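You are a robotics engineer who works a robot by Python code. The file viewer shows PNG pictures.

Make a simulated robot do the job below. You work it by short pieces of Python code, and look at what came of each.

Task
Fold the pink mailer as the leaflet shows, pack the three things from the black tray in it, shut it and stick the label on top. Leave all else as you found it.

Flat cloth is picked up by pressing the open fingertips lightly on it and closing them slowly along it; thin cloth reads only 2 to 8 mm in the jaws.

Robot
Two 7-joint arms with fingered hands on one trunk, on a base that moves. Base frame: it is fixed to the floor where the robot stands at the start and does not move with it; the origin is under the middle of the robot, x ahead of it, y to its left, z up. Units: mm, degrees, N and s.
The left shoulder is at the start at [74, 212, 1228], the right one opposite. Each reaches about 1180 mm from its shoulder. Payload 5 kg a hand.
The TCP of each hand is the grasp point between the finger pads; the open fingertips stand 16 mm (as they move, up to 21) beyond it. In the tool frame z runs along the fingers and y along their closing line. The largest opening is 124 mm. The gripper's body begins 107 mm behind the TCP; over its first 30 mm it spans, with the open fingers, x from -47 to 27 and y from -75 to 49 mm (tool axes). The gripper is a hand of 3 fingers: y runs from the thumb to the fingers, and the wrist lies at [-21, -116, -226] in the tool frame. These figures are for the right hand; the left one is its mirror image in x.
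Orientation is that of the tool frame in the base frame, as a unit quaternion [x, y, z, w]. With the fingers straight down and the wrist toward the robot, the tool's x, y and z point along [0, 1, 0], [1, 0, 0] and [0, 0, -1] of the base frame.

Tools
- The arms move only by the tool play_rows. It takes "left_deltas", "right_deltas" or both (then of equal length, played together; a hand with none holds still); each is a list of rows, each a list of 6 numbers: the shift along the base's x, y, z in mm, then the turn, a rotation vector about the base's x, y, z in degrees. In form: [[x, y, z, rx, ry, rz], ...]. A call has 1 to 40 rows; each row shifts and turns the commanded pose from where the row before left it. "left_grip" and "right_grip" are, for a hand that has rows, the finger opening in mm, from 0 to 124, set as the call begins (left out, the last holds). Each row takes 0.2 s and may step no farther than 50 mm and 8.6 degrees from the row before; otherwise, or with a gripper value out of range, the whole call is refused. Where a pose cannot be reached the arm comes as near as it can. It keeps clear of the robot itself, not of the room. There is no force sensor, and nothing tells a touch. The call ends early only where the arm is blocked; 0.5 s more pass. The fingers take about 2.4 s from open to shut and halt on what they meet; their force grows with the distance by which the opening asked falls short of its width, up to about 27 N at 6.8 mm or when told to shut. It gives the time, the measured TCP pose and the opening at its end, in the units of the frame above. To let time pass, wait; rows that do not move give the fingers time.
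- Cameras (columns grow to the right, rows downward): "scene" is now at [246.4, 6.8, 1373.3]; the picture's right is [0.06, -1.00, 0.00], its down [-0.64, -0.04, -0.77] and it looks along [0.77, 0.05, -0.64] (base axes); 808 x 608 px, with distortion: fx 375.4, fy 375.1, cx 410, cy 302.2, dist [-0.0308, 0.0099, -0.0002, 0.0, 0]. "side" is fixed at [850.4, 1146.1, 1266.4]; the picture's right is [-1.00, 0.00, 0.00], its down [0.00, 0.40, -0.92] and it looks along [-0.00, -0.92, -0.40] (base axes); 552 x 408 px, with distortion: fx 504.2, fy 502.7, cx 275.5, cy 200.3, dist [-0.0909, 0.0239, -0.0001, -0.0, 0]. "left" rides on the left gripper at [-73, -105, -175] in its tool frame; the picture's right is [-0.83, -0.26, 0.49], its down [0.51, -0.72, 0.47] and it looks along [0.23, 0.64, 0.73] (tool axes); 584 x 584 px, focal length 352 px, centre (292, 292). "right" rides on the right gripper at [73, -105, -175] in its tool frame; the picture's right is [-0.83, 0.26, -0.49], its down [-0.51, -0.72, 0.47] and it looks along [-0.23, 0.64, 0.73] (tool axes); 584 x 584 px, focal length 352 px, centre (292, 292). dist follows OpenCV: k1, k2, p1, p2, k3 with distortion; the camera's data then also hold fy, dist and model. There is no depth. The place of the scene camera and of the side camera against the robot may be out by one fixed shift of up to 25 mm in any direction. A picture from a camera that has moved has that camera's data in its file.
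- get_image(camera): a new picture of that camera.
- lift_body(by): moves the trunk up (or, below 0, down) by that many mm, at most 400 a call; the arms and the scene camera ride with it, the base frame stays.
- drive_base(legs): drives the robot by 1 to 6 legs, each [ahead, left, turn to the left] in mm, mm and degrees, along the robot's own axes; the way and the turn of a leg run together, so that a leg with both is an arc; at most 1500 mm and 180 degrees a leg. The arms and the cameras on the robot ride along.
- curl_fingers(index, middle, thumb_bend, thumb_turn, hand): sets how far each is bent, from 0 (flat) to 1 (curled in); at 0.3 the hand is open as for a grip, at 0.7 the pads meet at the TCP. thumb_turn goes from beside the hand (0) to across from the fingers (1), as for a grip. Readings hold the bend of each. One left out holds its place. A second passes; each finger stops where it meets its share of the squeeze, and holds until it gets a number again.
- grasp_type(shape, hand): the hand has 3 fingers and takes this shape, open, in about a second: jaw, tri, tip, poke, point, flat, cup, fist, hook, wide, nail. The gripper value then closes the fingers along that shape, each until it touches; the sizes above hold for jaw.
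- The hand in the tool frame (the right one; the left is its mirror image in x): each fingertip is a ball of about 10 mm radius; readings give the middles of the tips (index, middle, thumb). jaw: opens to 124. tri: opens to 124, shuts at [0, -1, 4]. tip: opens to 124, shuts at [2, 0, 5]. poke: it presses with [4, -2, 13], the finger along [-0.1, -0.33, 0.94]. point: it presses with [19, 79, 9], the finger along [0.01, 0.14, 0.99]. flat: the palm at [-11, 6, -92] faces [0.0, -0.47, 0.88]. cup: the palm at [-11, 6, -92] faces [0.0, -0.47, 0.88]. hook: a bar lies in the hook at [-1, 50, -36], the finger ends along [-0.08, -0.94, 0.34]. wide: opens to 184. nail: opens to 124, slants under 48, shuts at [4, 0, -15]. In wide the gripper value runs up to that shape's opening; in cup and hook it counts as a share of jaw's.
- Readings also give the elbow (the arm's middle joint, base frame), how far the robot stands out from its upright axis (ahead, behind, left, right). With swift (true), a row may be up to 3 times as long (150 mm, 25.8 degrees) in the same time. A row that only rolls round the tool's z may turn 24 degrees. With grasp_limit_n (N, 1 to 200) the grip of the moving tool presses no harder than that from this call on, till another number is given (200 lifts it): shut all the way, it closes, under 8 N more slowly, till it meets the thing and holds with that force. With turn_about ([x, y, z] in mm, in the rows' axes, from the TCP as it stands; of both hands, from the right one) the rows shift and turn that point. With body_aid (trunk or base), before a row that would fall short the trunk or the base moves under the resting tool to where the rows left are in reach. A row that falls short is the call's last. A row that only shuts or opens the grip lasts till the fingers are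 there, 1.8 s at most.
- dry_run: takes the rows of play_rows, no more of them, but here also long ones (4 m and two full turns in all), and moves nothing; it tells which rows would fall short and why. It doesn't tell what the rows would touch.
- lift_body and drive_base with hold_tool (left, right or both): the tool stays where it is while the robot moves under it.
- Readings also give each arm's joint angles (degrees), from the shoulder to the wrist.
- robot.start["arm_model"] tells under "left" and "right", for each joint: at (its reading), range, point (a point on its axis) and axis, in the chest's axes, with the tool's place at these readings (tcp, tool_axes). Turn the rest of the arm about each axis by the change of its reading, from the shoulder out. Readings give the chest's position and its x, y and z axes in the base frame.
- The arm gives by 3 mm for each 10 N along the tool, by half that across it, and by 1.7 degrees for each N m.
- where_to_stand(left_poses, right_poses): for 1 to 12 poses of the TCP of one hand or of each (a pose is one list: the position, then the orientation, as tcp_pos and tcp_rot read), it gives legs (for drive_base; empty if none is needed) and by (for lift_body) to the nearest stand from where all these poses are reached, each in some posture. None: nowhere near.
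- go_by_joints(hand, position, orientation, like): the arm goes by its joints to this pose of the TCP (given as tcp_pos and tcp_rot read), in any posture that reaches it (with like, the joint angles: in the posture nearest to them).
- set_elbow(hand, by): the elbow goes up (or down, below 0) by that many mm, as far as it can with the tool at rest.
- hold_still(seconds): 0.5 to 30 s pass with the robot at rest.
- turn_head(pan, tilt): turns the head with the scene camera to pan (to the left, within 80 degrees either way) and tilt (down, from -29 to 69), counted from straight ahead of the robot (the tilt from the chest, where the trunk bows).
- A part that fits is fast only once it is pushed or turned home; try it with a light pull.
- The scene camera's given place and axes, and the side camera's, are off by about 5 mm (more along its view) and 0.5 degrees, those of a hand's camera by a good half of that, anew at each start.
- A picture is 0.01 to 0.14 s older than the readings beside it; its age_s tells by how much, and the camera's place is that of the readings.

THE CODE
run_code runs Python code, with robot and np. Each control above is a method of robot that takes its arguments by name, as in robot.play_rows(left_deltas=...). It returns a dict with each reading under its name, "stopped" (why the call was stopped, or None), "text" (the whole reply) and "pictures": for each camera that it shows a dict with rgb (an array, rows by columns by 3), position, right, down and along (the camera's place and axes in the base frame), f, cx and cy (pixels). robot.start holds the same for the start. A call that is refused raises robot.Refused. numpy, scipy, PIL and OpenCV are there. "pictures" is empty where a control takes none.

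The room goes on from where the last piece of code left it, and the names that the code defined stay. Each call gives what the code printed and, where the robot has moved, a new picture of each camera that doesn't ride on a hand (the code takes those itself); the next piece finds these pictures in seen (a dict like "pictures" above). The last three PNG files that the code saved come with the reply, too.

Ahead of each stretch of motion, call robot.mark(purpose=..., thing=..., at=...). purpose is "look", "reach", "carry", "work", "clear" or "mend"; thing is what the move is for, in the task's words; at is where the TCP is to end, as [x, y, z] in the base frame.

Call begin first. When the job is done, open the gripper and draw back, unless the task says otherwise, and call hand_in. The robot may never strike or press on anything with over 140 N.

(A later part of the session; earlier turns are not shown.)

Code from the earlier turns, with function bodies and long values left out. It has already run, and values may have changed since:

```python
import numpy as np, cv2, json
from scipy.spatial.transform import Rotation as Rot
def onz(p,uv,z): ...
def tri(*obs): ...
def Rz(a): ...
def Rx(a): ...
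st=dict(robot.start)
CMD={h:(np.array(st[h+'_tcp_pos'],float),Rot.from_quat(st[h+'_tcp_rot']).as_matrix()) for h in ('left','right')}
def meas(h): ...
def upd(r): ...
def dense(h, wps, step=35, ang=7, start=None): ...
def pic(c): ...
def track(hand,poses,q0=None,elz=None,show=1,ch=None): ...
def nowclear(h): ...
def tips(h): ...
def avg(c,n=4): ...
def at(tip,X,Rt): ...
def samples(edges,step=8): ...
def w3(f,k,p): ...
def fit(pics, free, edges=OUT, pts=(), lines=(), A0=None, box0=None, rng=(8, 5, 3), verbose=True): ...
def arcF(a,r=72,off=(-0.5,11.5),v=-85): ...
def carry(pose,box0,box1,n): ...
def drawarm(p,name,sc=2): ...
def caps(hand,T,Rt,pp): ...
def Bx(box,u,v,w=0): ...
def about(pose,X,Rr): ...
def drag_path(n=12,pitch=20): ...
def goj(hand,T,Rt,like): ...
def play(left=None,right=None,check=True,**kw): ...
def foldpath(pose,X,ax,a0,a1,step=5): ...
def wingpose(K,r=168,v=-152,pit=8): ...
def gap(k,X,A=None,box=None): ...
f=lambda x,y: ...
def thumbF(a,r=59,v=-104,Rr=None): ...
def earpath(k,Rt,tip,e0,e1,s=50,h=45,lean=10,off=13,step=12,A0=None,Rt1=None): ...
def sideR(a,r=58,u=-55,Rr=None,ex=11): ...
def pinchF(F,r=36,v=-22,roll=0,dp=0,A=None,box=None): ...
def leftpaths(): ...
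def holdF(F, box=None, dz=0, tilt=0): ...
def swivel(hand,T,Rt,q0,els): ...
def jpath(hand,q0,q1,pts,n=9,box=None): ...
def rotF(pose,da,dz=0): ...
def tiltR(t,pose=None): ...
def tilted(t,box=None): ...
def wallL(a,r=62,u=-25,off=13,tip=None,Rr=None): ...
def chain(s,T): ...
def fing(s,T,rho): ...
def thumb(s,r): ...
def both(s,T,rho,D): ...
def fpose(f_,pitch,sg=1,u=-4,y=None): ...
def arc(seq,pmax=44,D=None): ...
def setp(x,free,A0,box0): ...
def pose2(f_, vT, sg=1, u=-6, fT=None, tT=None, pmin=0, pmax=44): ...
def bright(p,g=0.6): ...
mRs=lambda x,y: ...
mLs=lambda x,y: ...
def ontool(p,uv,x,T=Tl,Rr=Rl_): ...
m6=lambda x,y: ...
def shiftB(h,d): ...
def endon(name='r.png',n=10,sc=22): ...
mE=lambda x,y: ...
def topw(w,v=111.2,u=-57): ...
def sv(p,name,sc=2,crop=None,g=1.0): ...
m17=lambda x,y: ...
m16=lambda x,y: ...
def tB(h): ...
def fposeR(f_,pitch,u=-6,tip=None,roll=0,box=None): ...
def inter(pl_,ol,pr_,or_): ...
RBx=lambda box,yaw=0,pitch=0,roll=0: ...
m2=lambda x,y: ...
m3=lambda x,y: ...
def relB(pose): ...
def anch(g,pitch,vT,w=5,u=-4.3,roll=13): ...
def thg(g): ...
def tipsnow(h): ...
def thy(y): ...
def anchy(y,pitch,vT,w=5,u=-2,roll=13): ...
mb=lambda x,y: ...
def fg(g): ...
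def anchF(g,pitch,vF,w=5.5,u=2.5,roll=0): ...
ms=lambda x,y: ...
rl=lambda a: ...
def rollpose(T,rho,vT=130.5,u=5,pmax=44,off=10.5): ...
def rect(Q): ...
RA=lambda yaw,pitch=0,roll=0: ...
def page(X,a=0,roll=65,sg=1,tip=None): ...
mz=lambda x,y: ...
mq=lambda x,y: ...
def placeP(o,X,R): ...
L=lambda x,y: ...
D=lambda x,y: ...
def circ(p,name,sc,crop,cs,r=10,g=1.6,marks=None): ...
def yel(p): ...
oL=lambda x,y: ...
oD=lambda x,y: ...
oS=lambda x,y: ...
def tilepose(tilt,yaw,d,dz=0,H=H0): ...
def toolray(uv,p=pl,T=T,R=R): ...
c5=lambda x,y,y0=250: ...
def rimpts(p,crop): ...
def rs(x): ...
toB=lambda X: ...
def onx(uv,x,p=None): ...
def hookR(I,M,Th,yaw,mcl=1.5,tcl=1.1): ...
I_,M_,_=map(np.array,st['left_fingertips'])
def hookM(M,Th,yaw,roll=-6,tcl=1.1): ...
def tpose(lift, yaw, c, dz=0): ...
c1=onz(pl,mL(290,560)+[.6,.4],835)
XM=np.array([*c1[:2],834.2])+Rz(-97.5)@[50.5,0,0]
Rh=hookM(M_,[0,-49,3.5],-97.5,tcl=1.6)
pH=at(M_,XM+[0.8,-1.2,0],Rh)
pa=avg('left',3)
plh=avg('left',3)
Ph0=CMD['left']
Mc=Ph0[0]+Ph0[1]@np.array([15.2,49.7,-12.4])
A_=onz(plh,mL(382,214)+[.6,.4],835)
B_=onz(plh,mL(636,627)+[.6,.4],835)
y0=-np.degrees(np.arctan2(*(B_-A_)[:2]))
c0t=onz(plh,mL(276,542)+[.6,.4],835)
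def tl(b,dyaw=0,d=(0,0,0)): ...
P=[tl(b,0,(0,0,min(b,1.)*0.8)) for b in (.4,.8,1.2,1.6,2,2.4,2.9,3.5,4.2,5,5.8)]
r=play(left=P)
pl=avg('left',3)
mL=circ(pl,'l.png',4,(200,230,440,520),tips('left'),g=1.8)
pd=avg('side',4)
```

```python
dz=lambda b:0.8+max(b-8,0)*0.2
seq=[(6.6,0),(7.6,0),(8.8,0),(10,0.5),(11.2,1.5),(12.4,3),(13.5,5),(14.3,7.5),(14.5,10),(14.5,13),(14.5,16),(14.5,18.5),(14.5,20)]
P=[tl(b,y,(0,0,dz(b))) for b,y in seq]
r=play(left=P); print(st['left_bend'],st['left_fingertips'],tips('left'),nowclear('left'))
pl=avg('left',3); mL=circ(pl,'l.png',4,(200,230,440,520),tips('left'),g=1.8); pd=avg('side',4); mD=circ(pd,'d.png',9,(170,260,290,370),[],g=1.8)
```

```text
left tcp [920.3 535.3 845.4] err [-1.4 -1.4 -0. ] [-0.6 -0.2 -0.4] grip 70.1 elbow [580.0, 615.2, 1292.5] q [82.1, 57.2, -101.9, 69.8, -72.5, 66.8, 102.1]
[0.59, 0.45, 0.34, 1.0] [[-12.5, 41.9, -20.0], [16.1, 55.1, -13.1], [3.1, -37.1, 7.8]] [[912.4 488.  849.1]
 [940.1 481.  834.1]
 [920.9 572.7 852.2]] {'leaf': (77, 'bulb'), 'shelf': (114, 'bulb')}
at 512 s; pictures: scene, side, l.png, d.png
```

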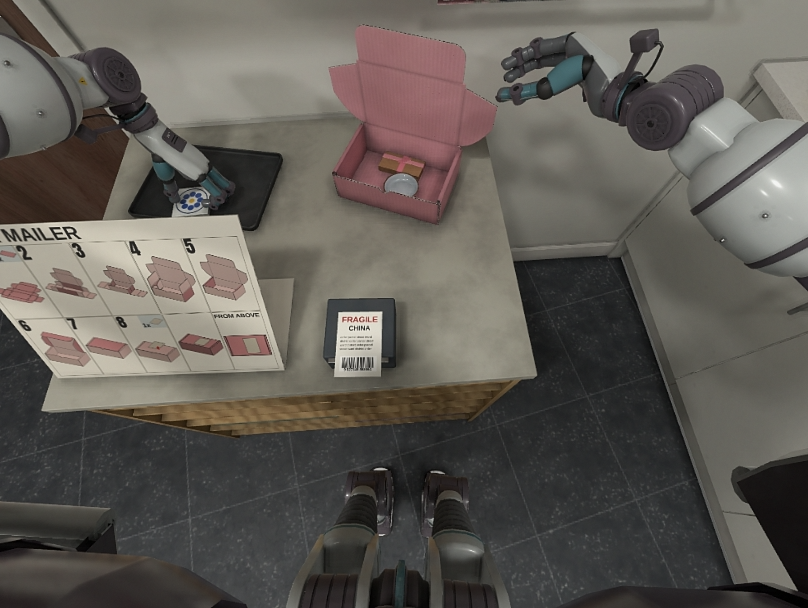

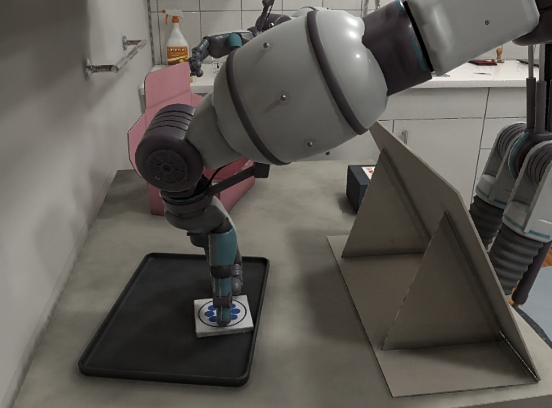

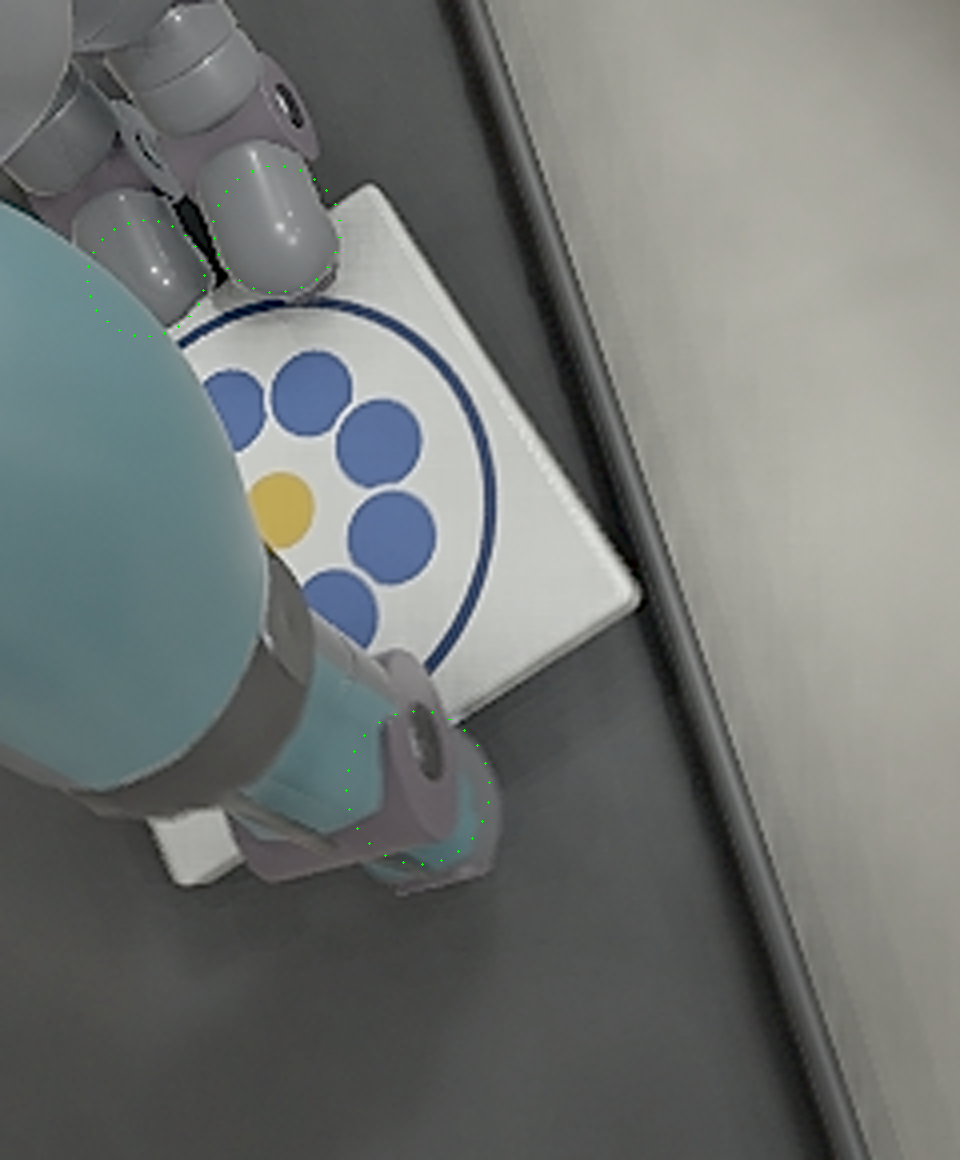

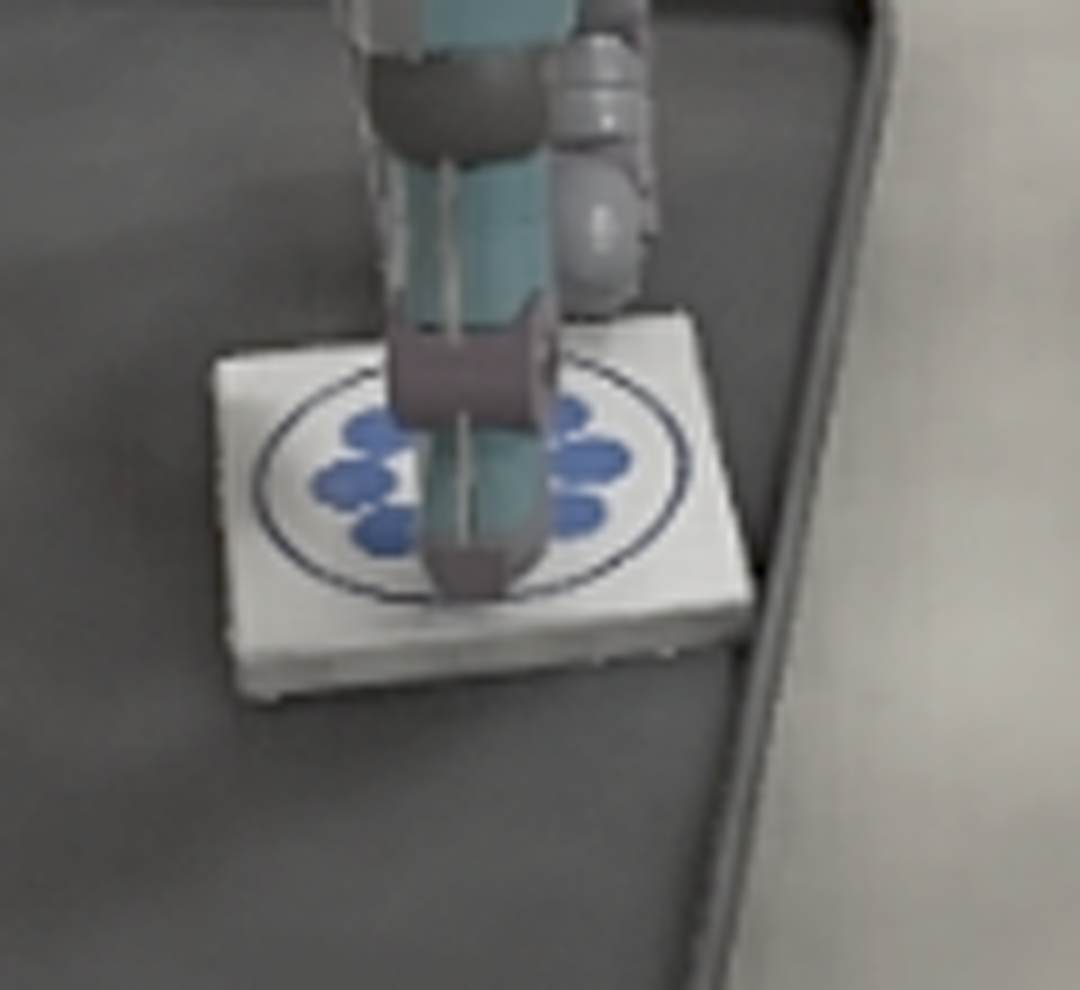

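```python
pl_old=pl
pl=avg('left',3); mL=circ(pl,'l.png',4,(200,230,440,520),tips('left'),g=1.8); pd=avg('side',4); mD=circ(pd,'d.png',9,(170,260,290,370),tips('left'),g=1.8)
ps=avg('scene',6); mS=circ(ps,'s.png',10,(130,140,250,230),tips('left'),g=1.8)
oL=lambda x,y:(pl,mL(x,y)+[.6,.4]); oD=lambda x,y:(pd,mD(x,y)+[-14/12,.5])
print(tri(oL(637,595),oD(752,597)),tri(oL(370,184),oD(688,312)),tri(oL(182,880),oD(238,660)))
```

```text
(array([884.3, 559.6, 830.8]), [0.9, 0.9]) (array([898.5, 481.3, 831.6]), [1.2, 1.2]) (array([965. , 574.8, 832.3]), [3.1, 3.1])
at 512 s; pictures: l.png, d.png, s.png
```

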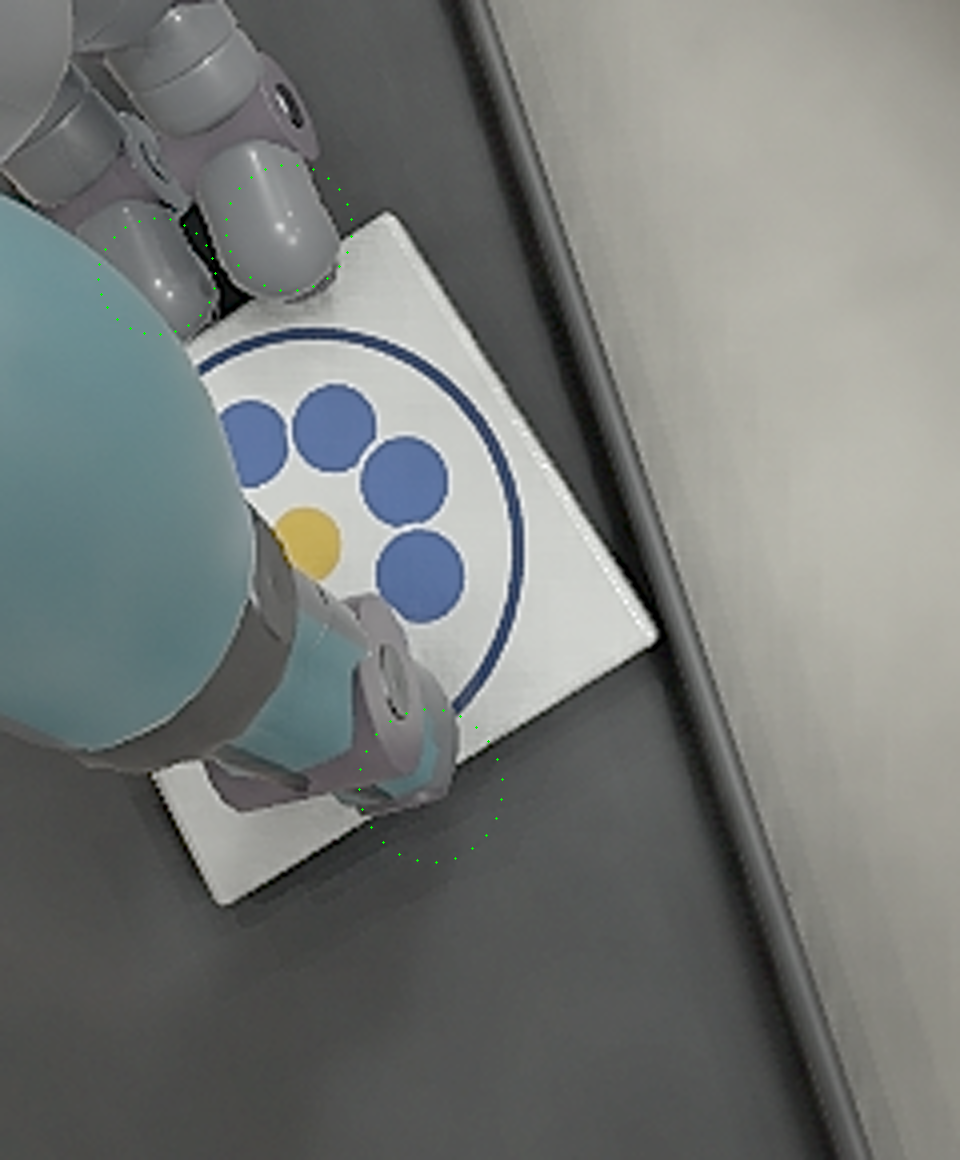

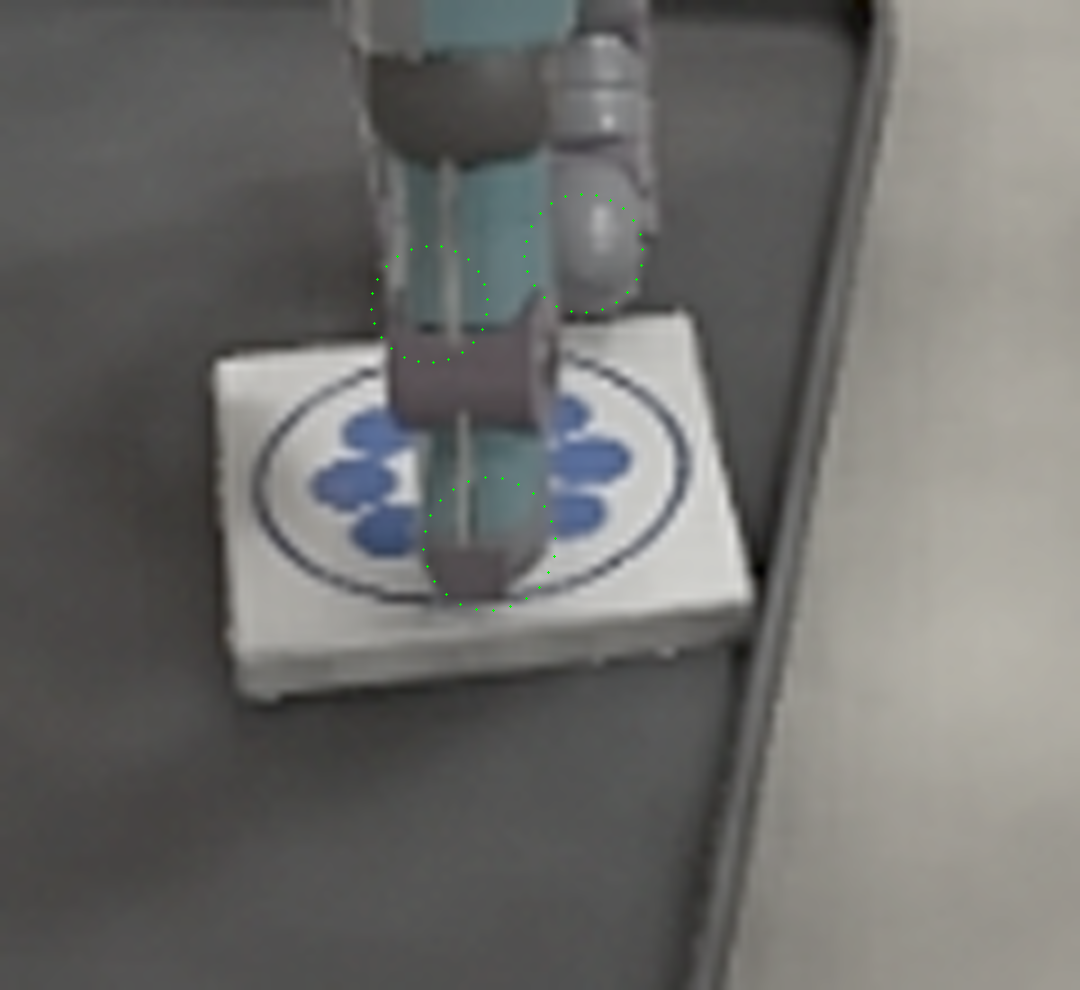

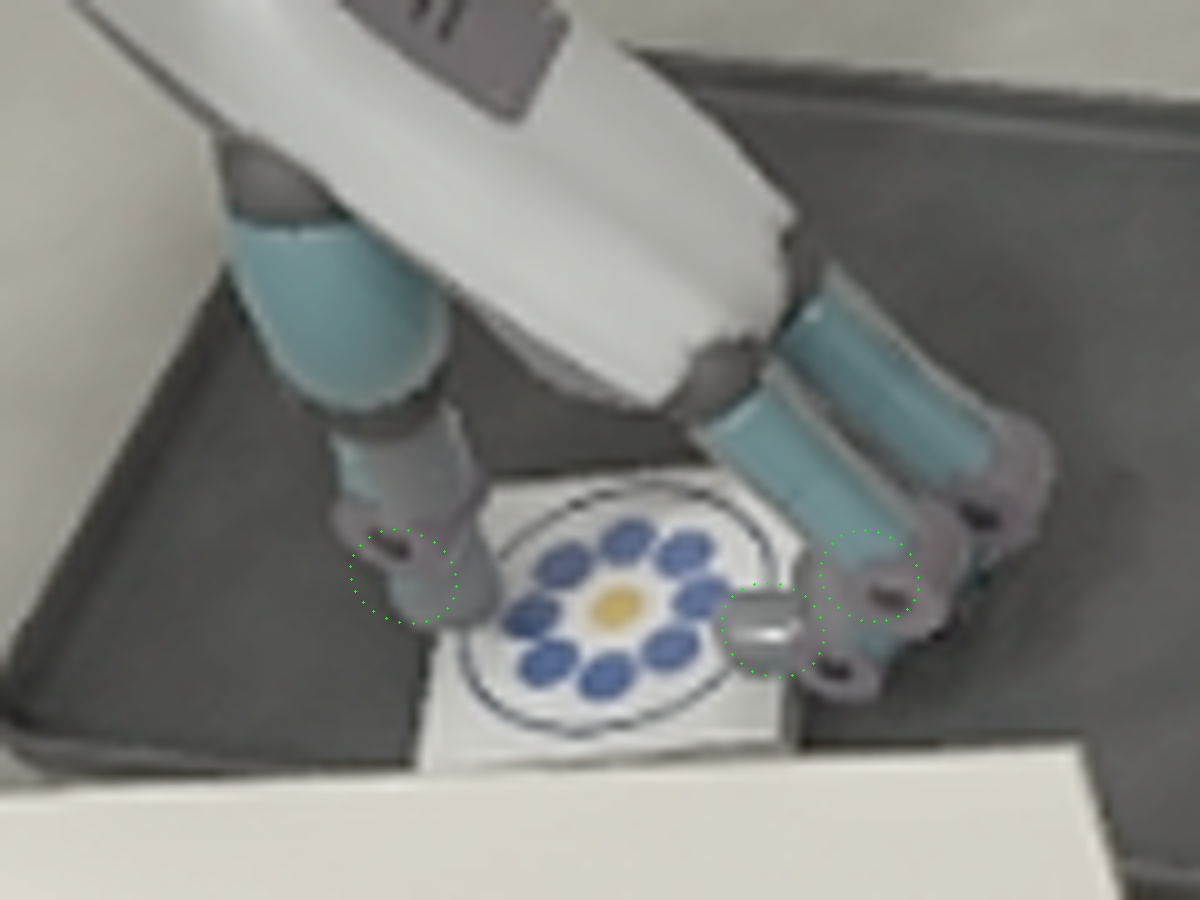

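```python
cs=[onz(pl,mL(*q)+[.6,.4],835) for q in [(306,543),(387,212),(657,634),(224,904)]]; print(np.round(cs,1))
y0=-np.degrees(np.arctan2(*(cs[2]-cs[1])[:2])); print(y0,np.degrees(np.arctan2(*(cs[3]-cs[2])[1::-1])))
r=robot.curl_fingers(thumb_bend=0.38,hand='left'); upd(r); print(st['left_bend'],st['left_fingertips'],tips('left'))
```

```text
[[930.5 533.5 835. ]
 [898.4 488.1 835. ]
 [884.4 565.8 835. ]
 [961.8 579.7 835. ]]
10.23772920604888 10.132524035942586
[0.59, 0.48, 0.4, 0.99] [[-12.5, 41.9, -20.0], [14.2, 51.2, -12.5], [-1.5, -52.7, 5.4]] [[913.4 487.3 849.4]
 [939.  484.1 835.6]
 [916.8 585.  861.7]]
at 513 s; pictures: scene, side
```

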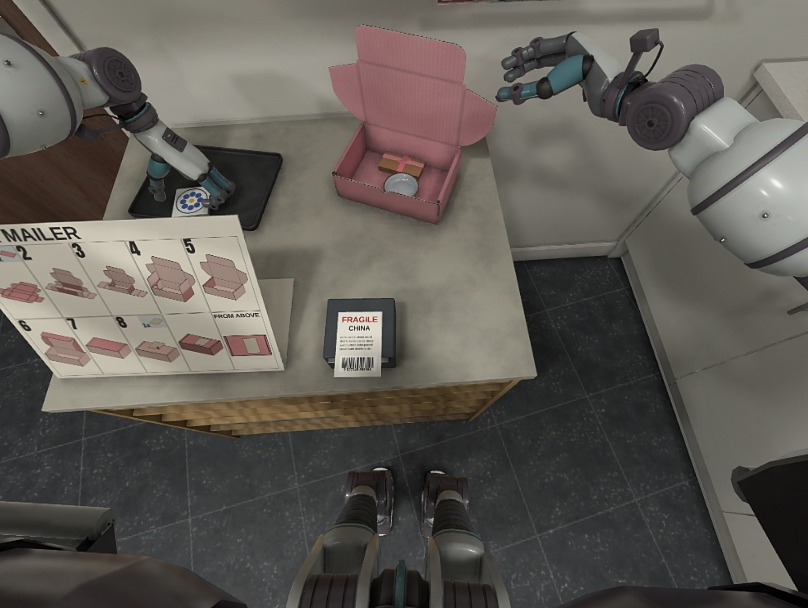

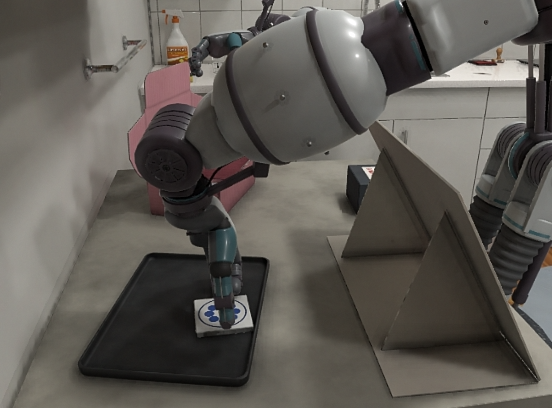

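```python
M_=np.array([14.2,51.2,-12.0]); c1=cs[0]; yw=-90+y0
XM=np.array([*c1[:2],834.2])+Rz(yw)@[50.3,0,0]; Rh=hookM(M_,[1,-46,4],yw,tcl=1.6); pH=at(M_,XM+[1.2,0.2,0],Rh)
# turn about the middle fingertip
p0=CMD['left']; X0=p0[0]+p0[1]@M_; X1=pH[0]+Rh@M_; rv=Rot.from_matrix(Rh@p0[1].T).as_rotvec(); print(X0,X1)
P=[at(M_,X0+(X1-X0)*t+[0,0,h],Rot.from_rotvec(rv*t).as_matrix()@p0[1]) for t,h in ((.25,1.5),(.5,2),(.72,2),(.9,1.5),(1,0),(1,-1.5))]
r=play(left=P,grasp_limit_n=200); print(tips('left'),st['left_fingertips'])
pl=avg('left',2); mL=circ(pl,'a.png',4,(200,230,440,520),tips('left'),g=1.8)
```

```text
d [-8.6 -9.4] I-M [-11.2 -24.3  12.1] Th-M [-99.4  -0.    1.6]
[939.7 486.5 834.3] [940.6 484.2 834.2]
left tcp [923.9 535.7 831.1] err [ 0.2 -0.3  0.3] [-0.  -0.3 -0.1] grip 90.9 elbow [569.6, 615.1, 1263.3] q [76.1, 57.4, -95.5, 62.3, -59.1, 68.2, 86.6]
[[914.7 490.6 845.1]
 [941.  485.5 834.4]
 [922.  596.4 837. ]] [[-12.5, 41.9, -20.0], [14.5, 49.4, -13.0], [0.2, -60.9, 4.1]]
at 515 s; pictures: scene, side, a.png
```

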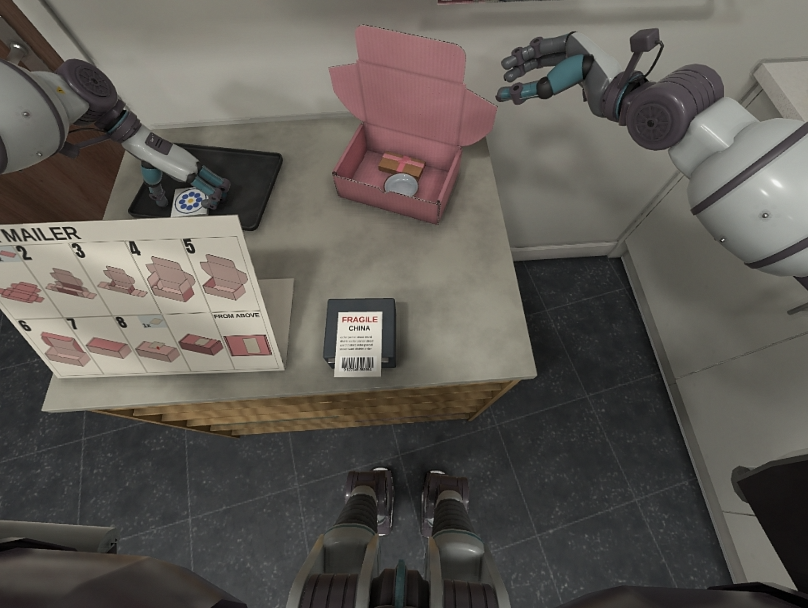

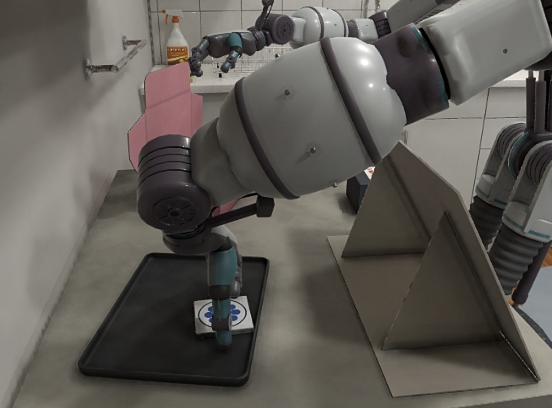

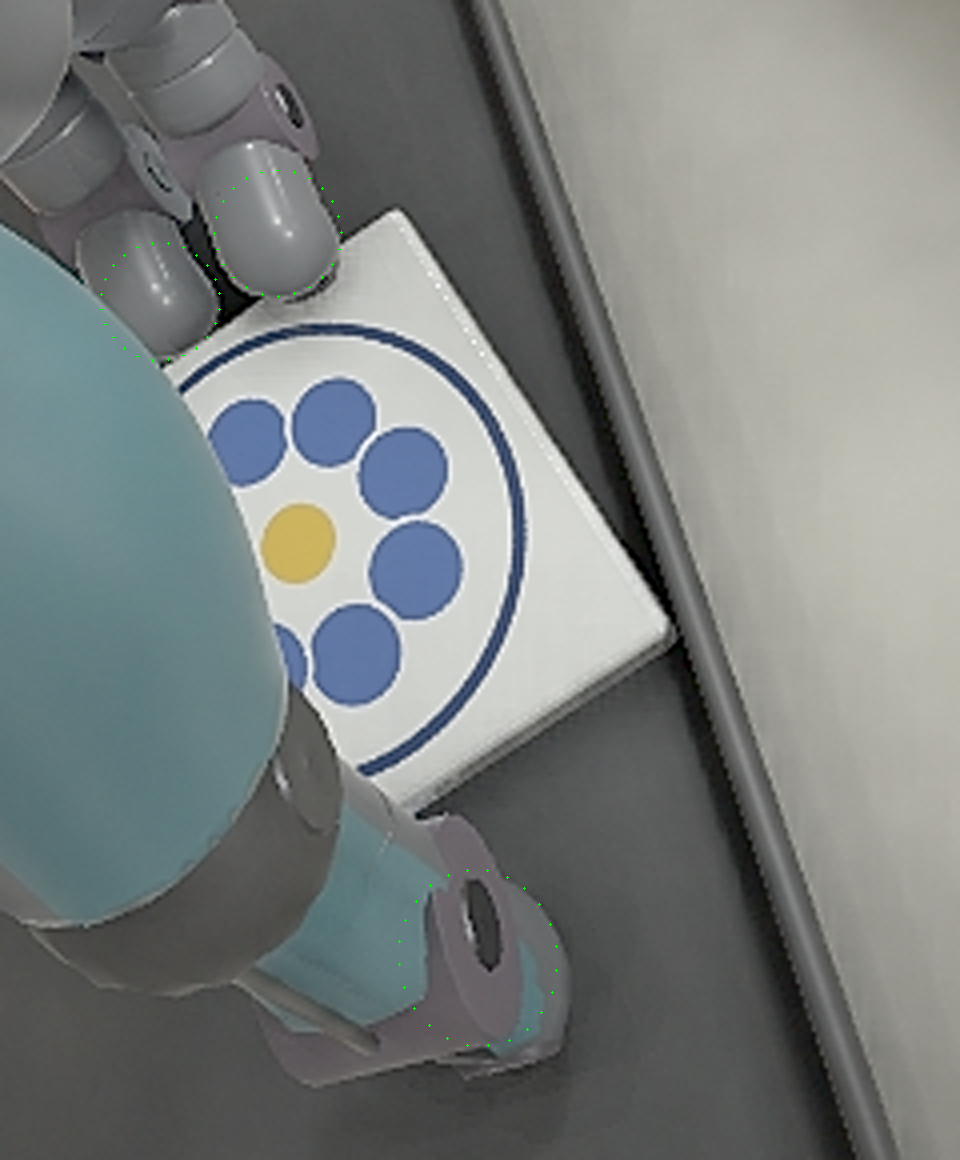

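```python
r=robot.curl_fingers(thumb_bend=0.60,hand='left'); upd(r); print(st['left_bend'],st['left_fingertips'])
r=play(left=[(pH[0]+[0.8,0,-2.5],Rh)]); print(st['left_bend'],st['left_fingertips'],tips('left'))
pa=pic('left'); mL=circ(pa,'a.png',4,(200,230,440,520),tips('left'),g=1.8)
r=robot.curl_fingers(thumb_bend=0.545,hand='left'); upd(r); print(st['left_bend'],st['left_fingertips'],tips('left'),meas('left')[0]-CMD['left'][0])
plh=pic('left'); mL=circ(plh,'l.png',4,(200,230,440,520),tips('left'),g=1.8); pd=avg('side',2); mD=circ(pd,'d.png',9,(170,260,290,370),[],g=1.8)
```

```text
[0.59, 0.44, 0.62, 1.0] [[-12.5, 41.9, -20.0], [14.9, 57.1, -12.5], [3.3, -35.9, 5.5]]
left tcp [922.1 536.2 834.3] err [-2.4  0.2  4.5] [ 0.9 -0.3  0.2] grip 70.9 elbow [565.9, 618.5, 1267.1] q [76.5, 57.6, -95.8, 63.1, -60.1, 67.8, 87.6]
[0.59, 0.46, 0.57, 1.0] [[-12.5, 41.9, -20.0], [15.0, 54.5, -12.9], [1.7, -38.3, 5.0]] [[913.2 490.9 847.6]
 [940.1 481.1 835.7]
 [922.  574.8 836.1]]
[0.59, 0.46, 0.42, 1.0] [[-12.5, 41.9, -20.0], [15.0, 54.1, -12.9], [2.3, -45.1, 5.3]] [[914.9 488.3 845.1]
 [941.9 478.8 833.3]
 [924.5 579.  834.3]] [-0.4 -2.4  1.9]
at 518 s; pictures: scene, side, a.png, l.png, d.png
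```

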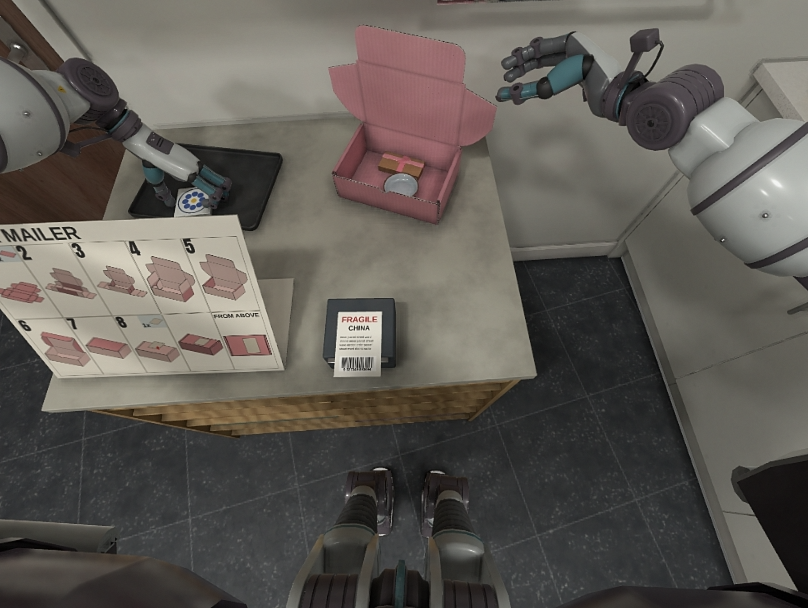

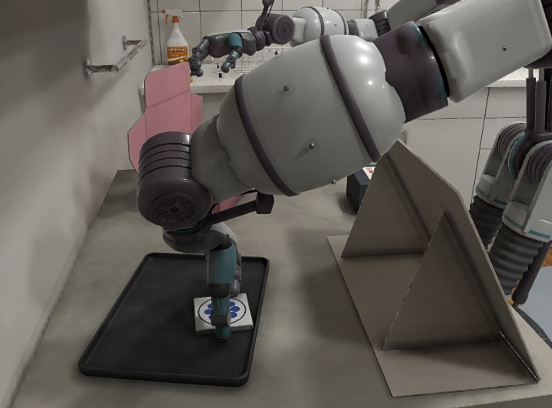

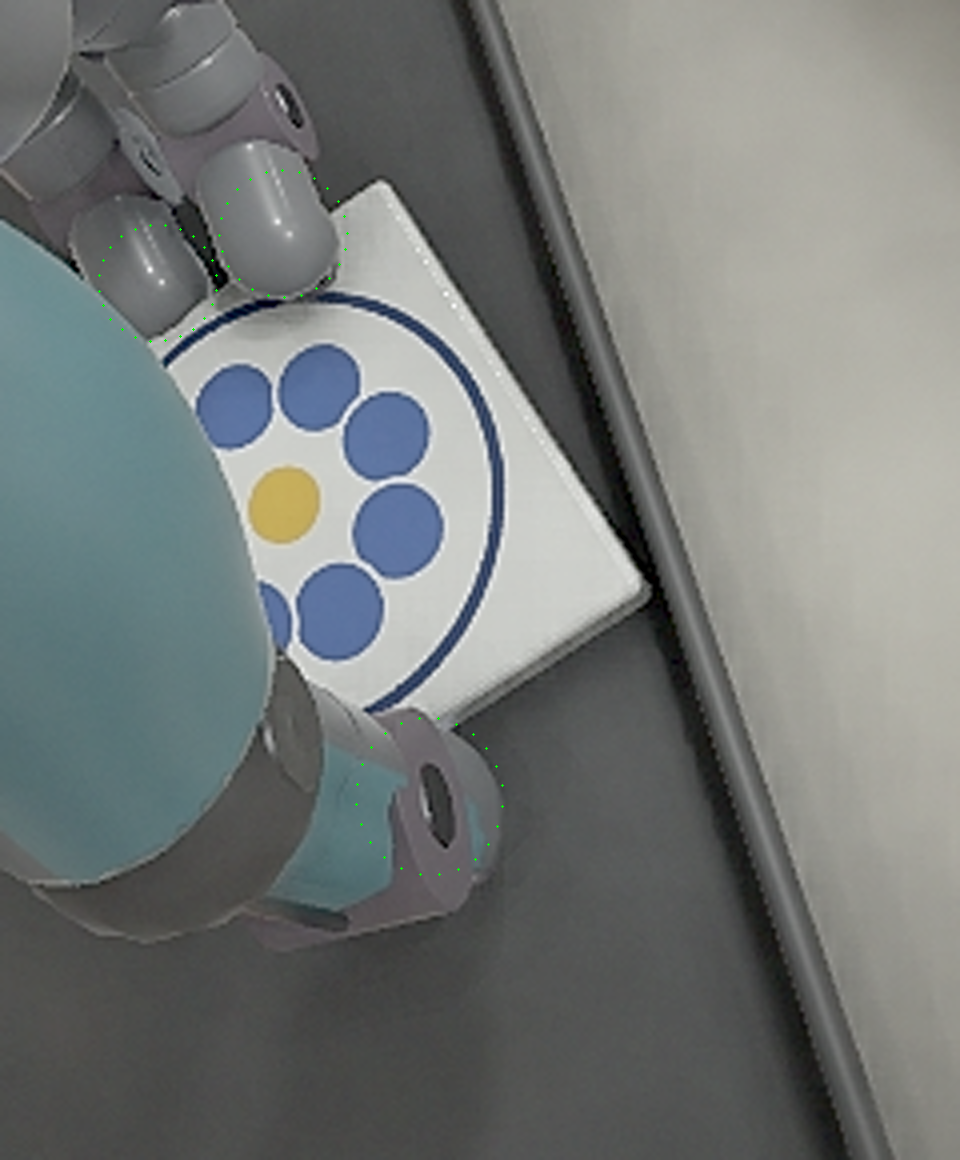

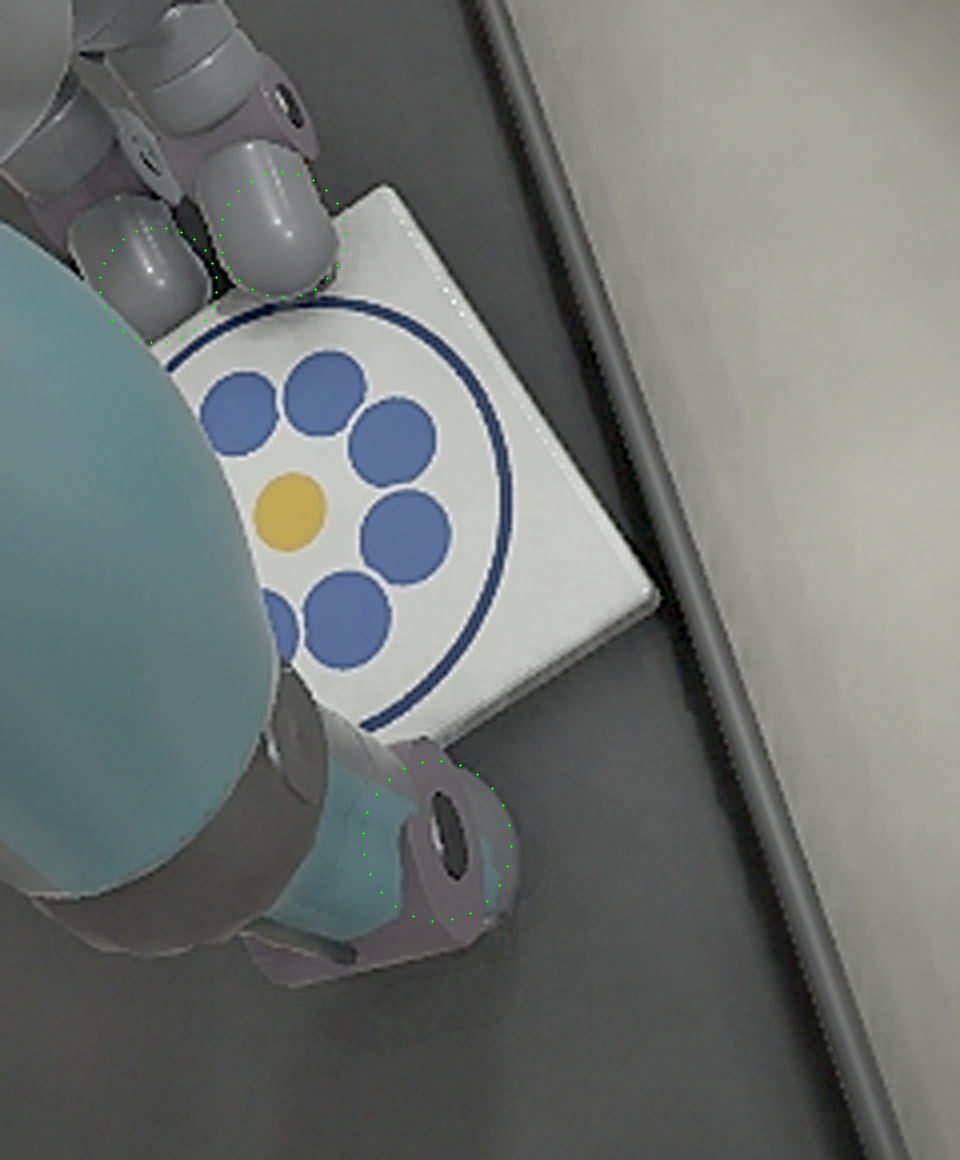

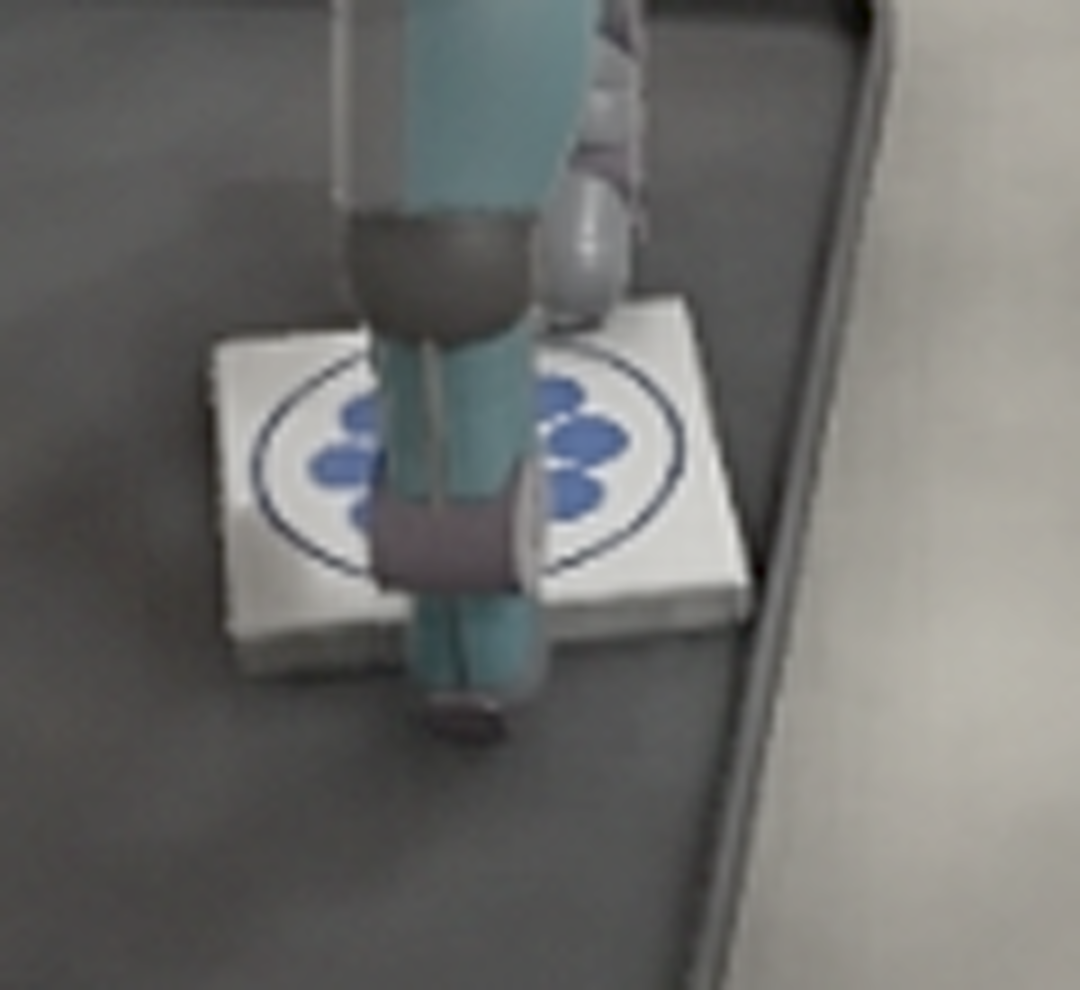

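```python
r=play(left=[(pH[0]+[1.2,0.8,-2.3],Rh)],grasp_limit_n=15)
r=robot.curl_fingers(thumb_bend=0.63,hand='left'); upd(r); print(st['left_bend'],st['left_fingertips'],tips('left'),meas('left')[0]-CMD['left'][0])
plh=pic('left'); mL=circ(plh,'l.png',4,(200,230,440,520),tips('left'),g=1.8)
```

```text
left tcp [924.  535.8 832.1] err [-0.9 -1.   2.1] [ 0.7 -0.4 -0. ] grip 78.4 elbow [568.3, 618.8, 1268.8] q [76.3, 57.5, -95.6, 62.8, -59.7, 67.9, 87.2]
[0.59, 0.46, 0.5, 1.0] [[-12.5, 41.9, -20.0], [15.0, 54.3, -13.5], [1.1, -46.5, 1.8]] [[916.  491.2 845. ]
 [943.  481.3 834. ]
 [924.8 582.5 836.7]] [ 0.3 -0.5  1. ]
at 520 s; pictures: scene, side, l.png
```

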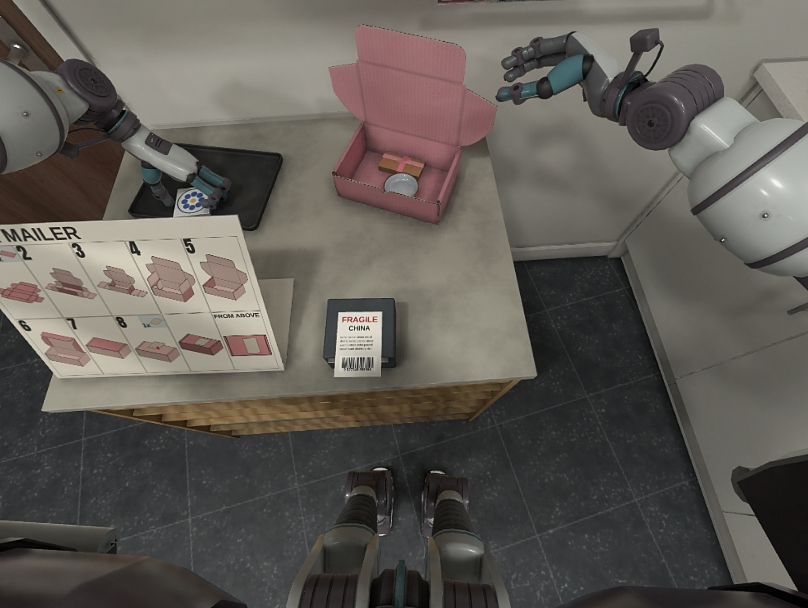

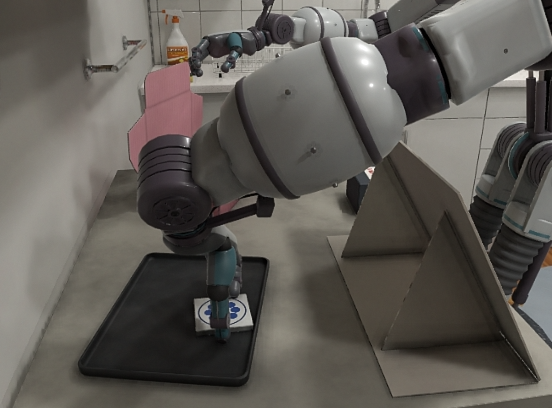

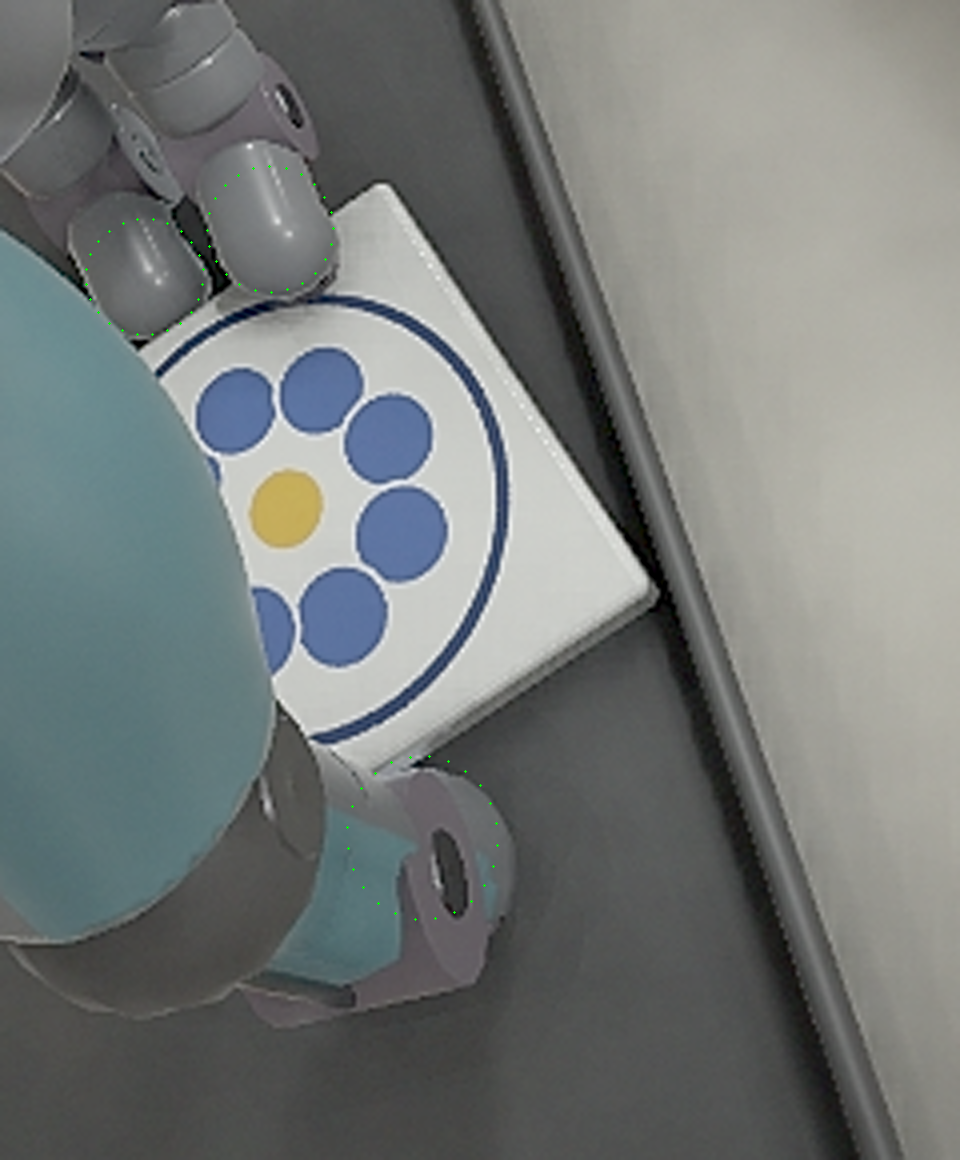

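```python
r=robot.hold_still(seconds=0.7); upd(r); print(st['left_bend'],st['left_fingertips'],tips('left'),meas('left')[0]-CMD['left'][0])
plh=pic('left'); mL=circ(plh,'l.png',4,(200,230,440,520),tips('left'),g=1.8)
```

```text
[0.59, 0.46, 0.5, 1.0] [[-12.5, 41.9, -20.0], [15.0, 54.3, -13.5], [3.3, -42.1, 0.1]] [[915.9 491.4 844.9]
 [942.9 481.4 833.9]
 [927.2 578.1 837.2]] [ 0.2 -0.4  0.8]
at 520 s; pictures: scene, side, l.png
```

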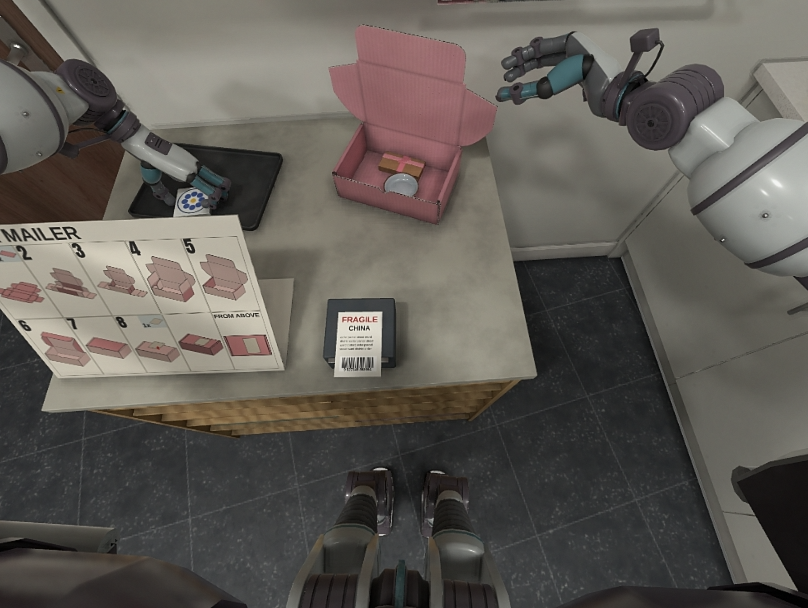

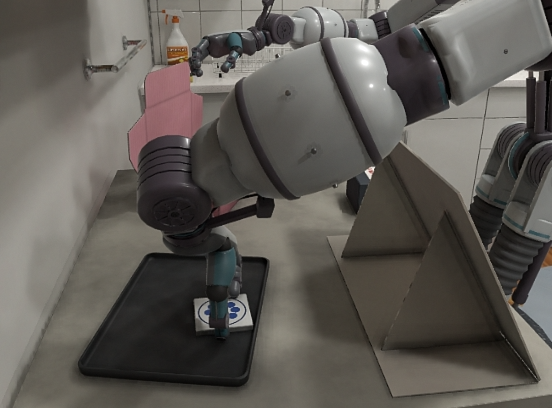

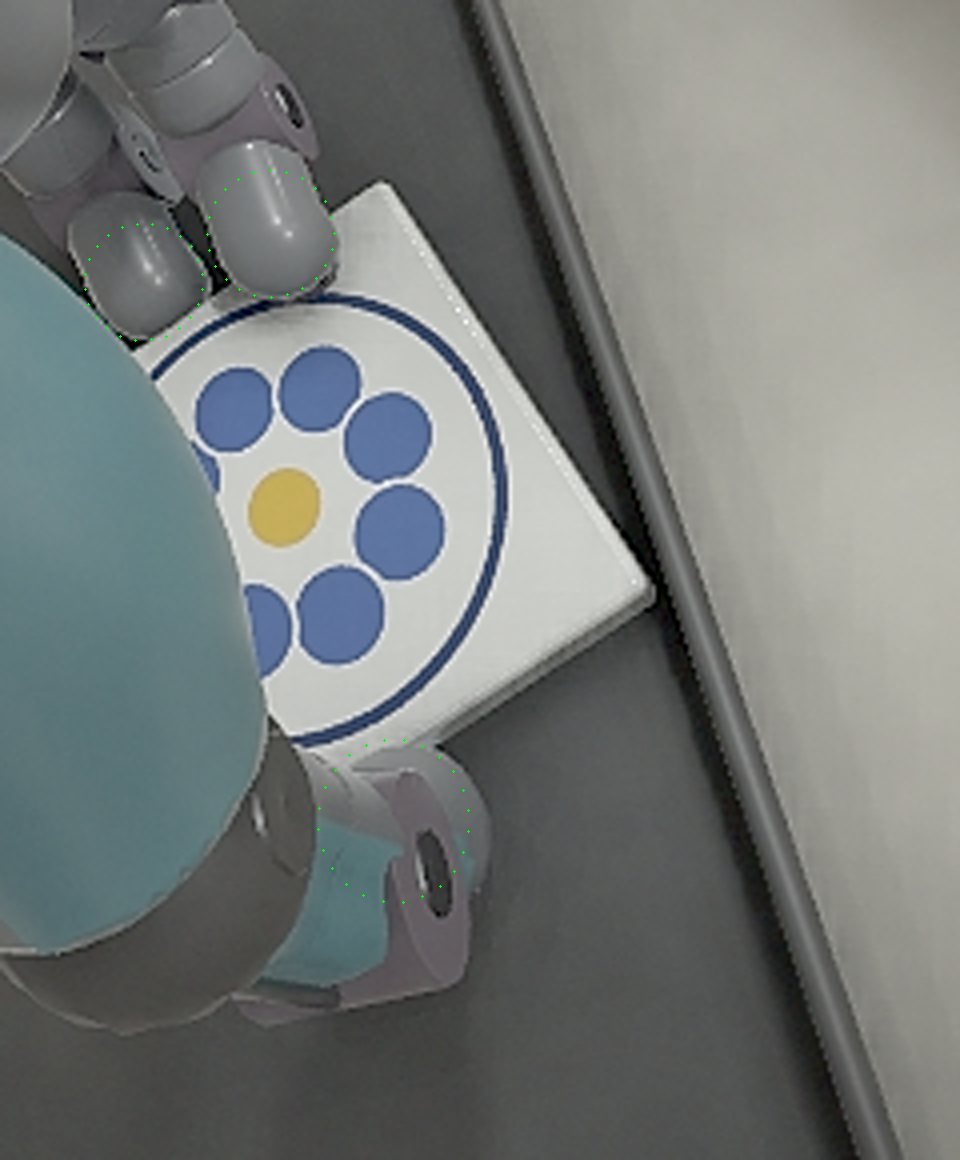

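```python
r=robot.curl_fingers(thumb_bend=0.42,hand='left'); upd(r); print(st['left_bend'],st['left_fingertips'],tips('left'),meas('left')[0]-CMD['left'][0])
pa=pic('left'); mL=circ(pa,'a.png',4,(200,230,440,520),tips('left'),g=1.8)
```

```text
[0.59, 0.46, 0.46, 0.99] [[-12.5, 41.9, -20.0], [15.0, 54.3, -13.5], [-1.0, -49.8, 2.5]] [[915.5 490.6 845.2]
 [942.5 480.6 834.1]
 [922.1 585.1 836.8]] [-0.2 -1.2  1.1]
at 522 s; pictures: scene, side, a.png
```

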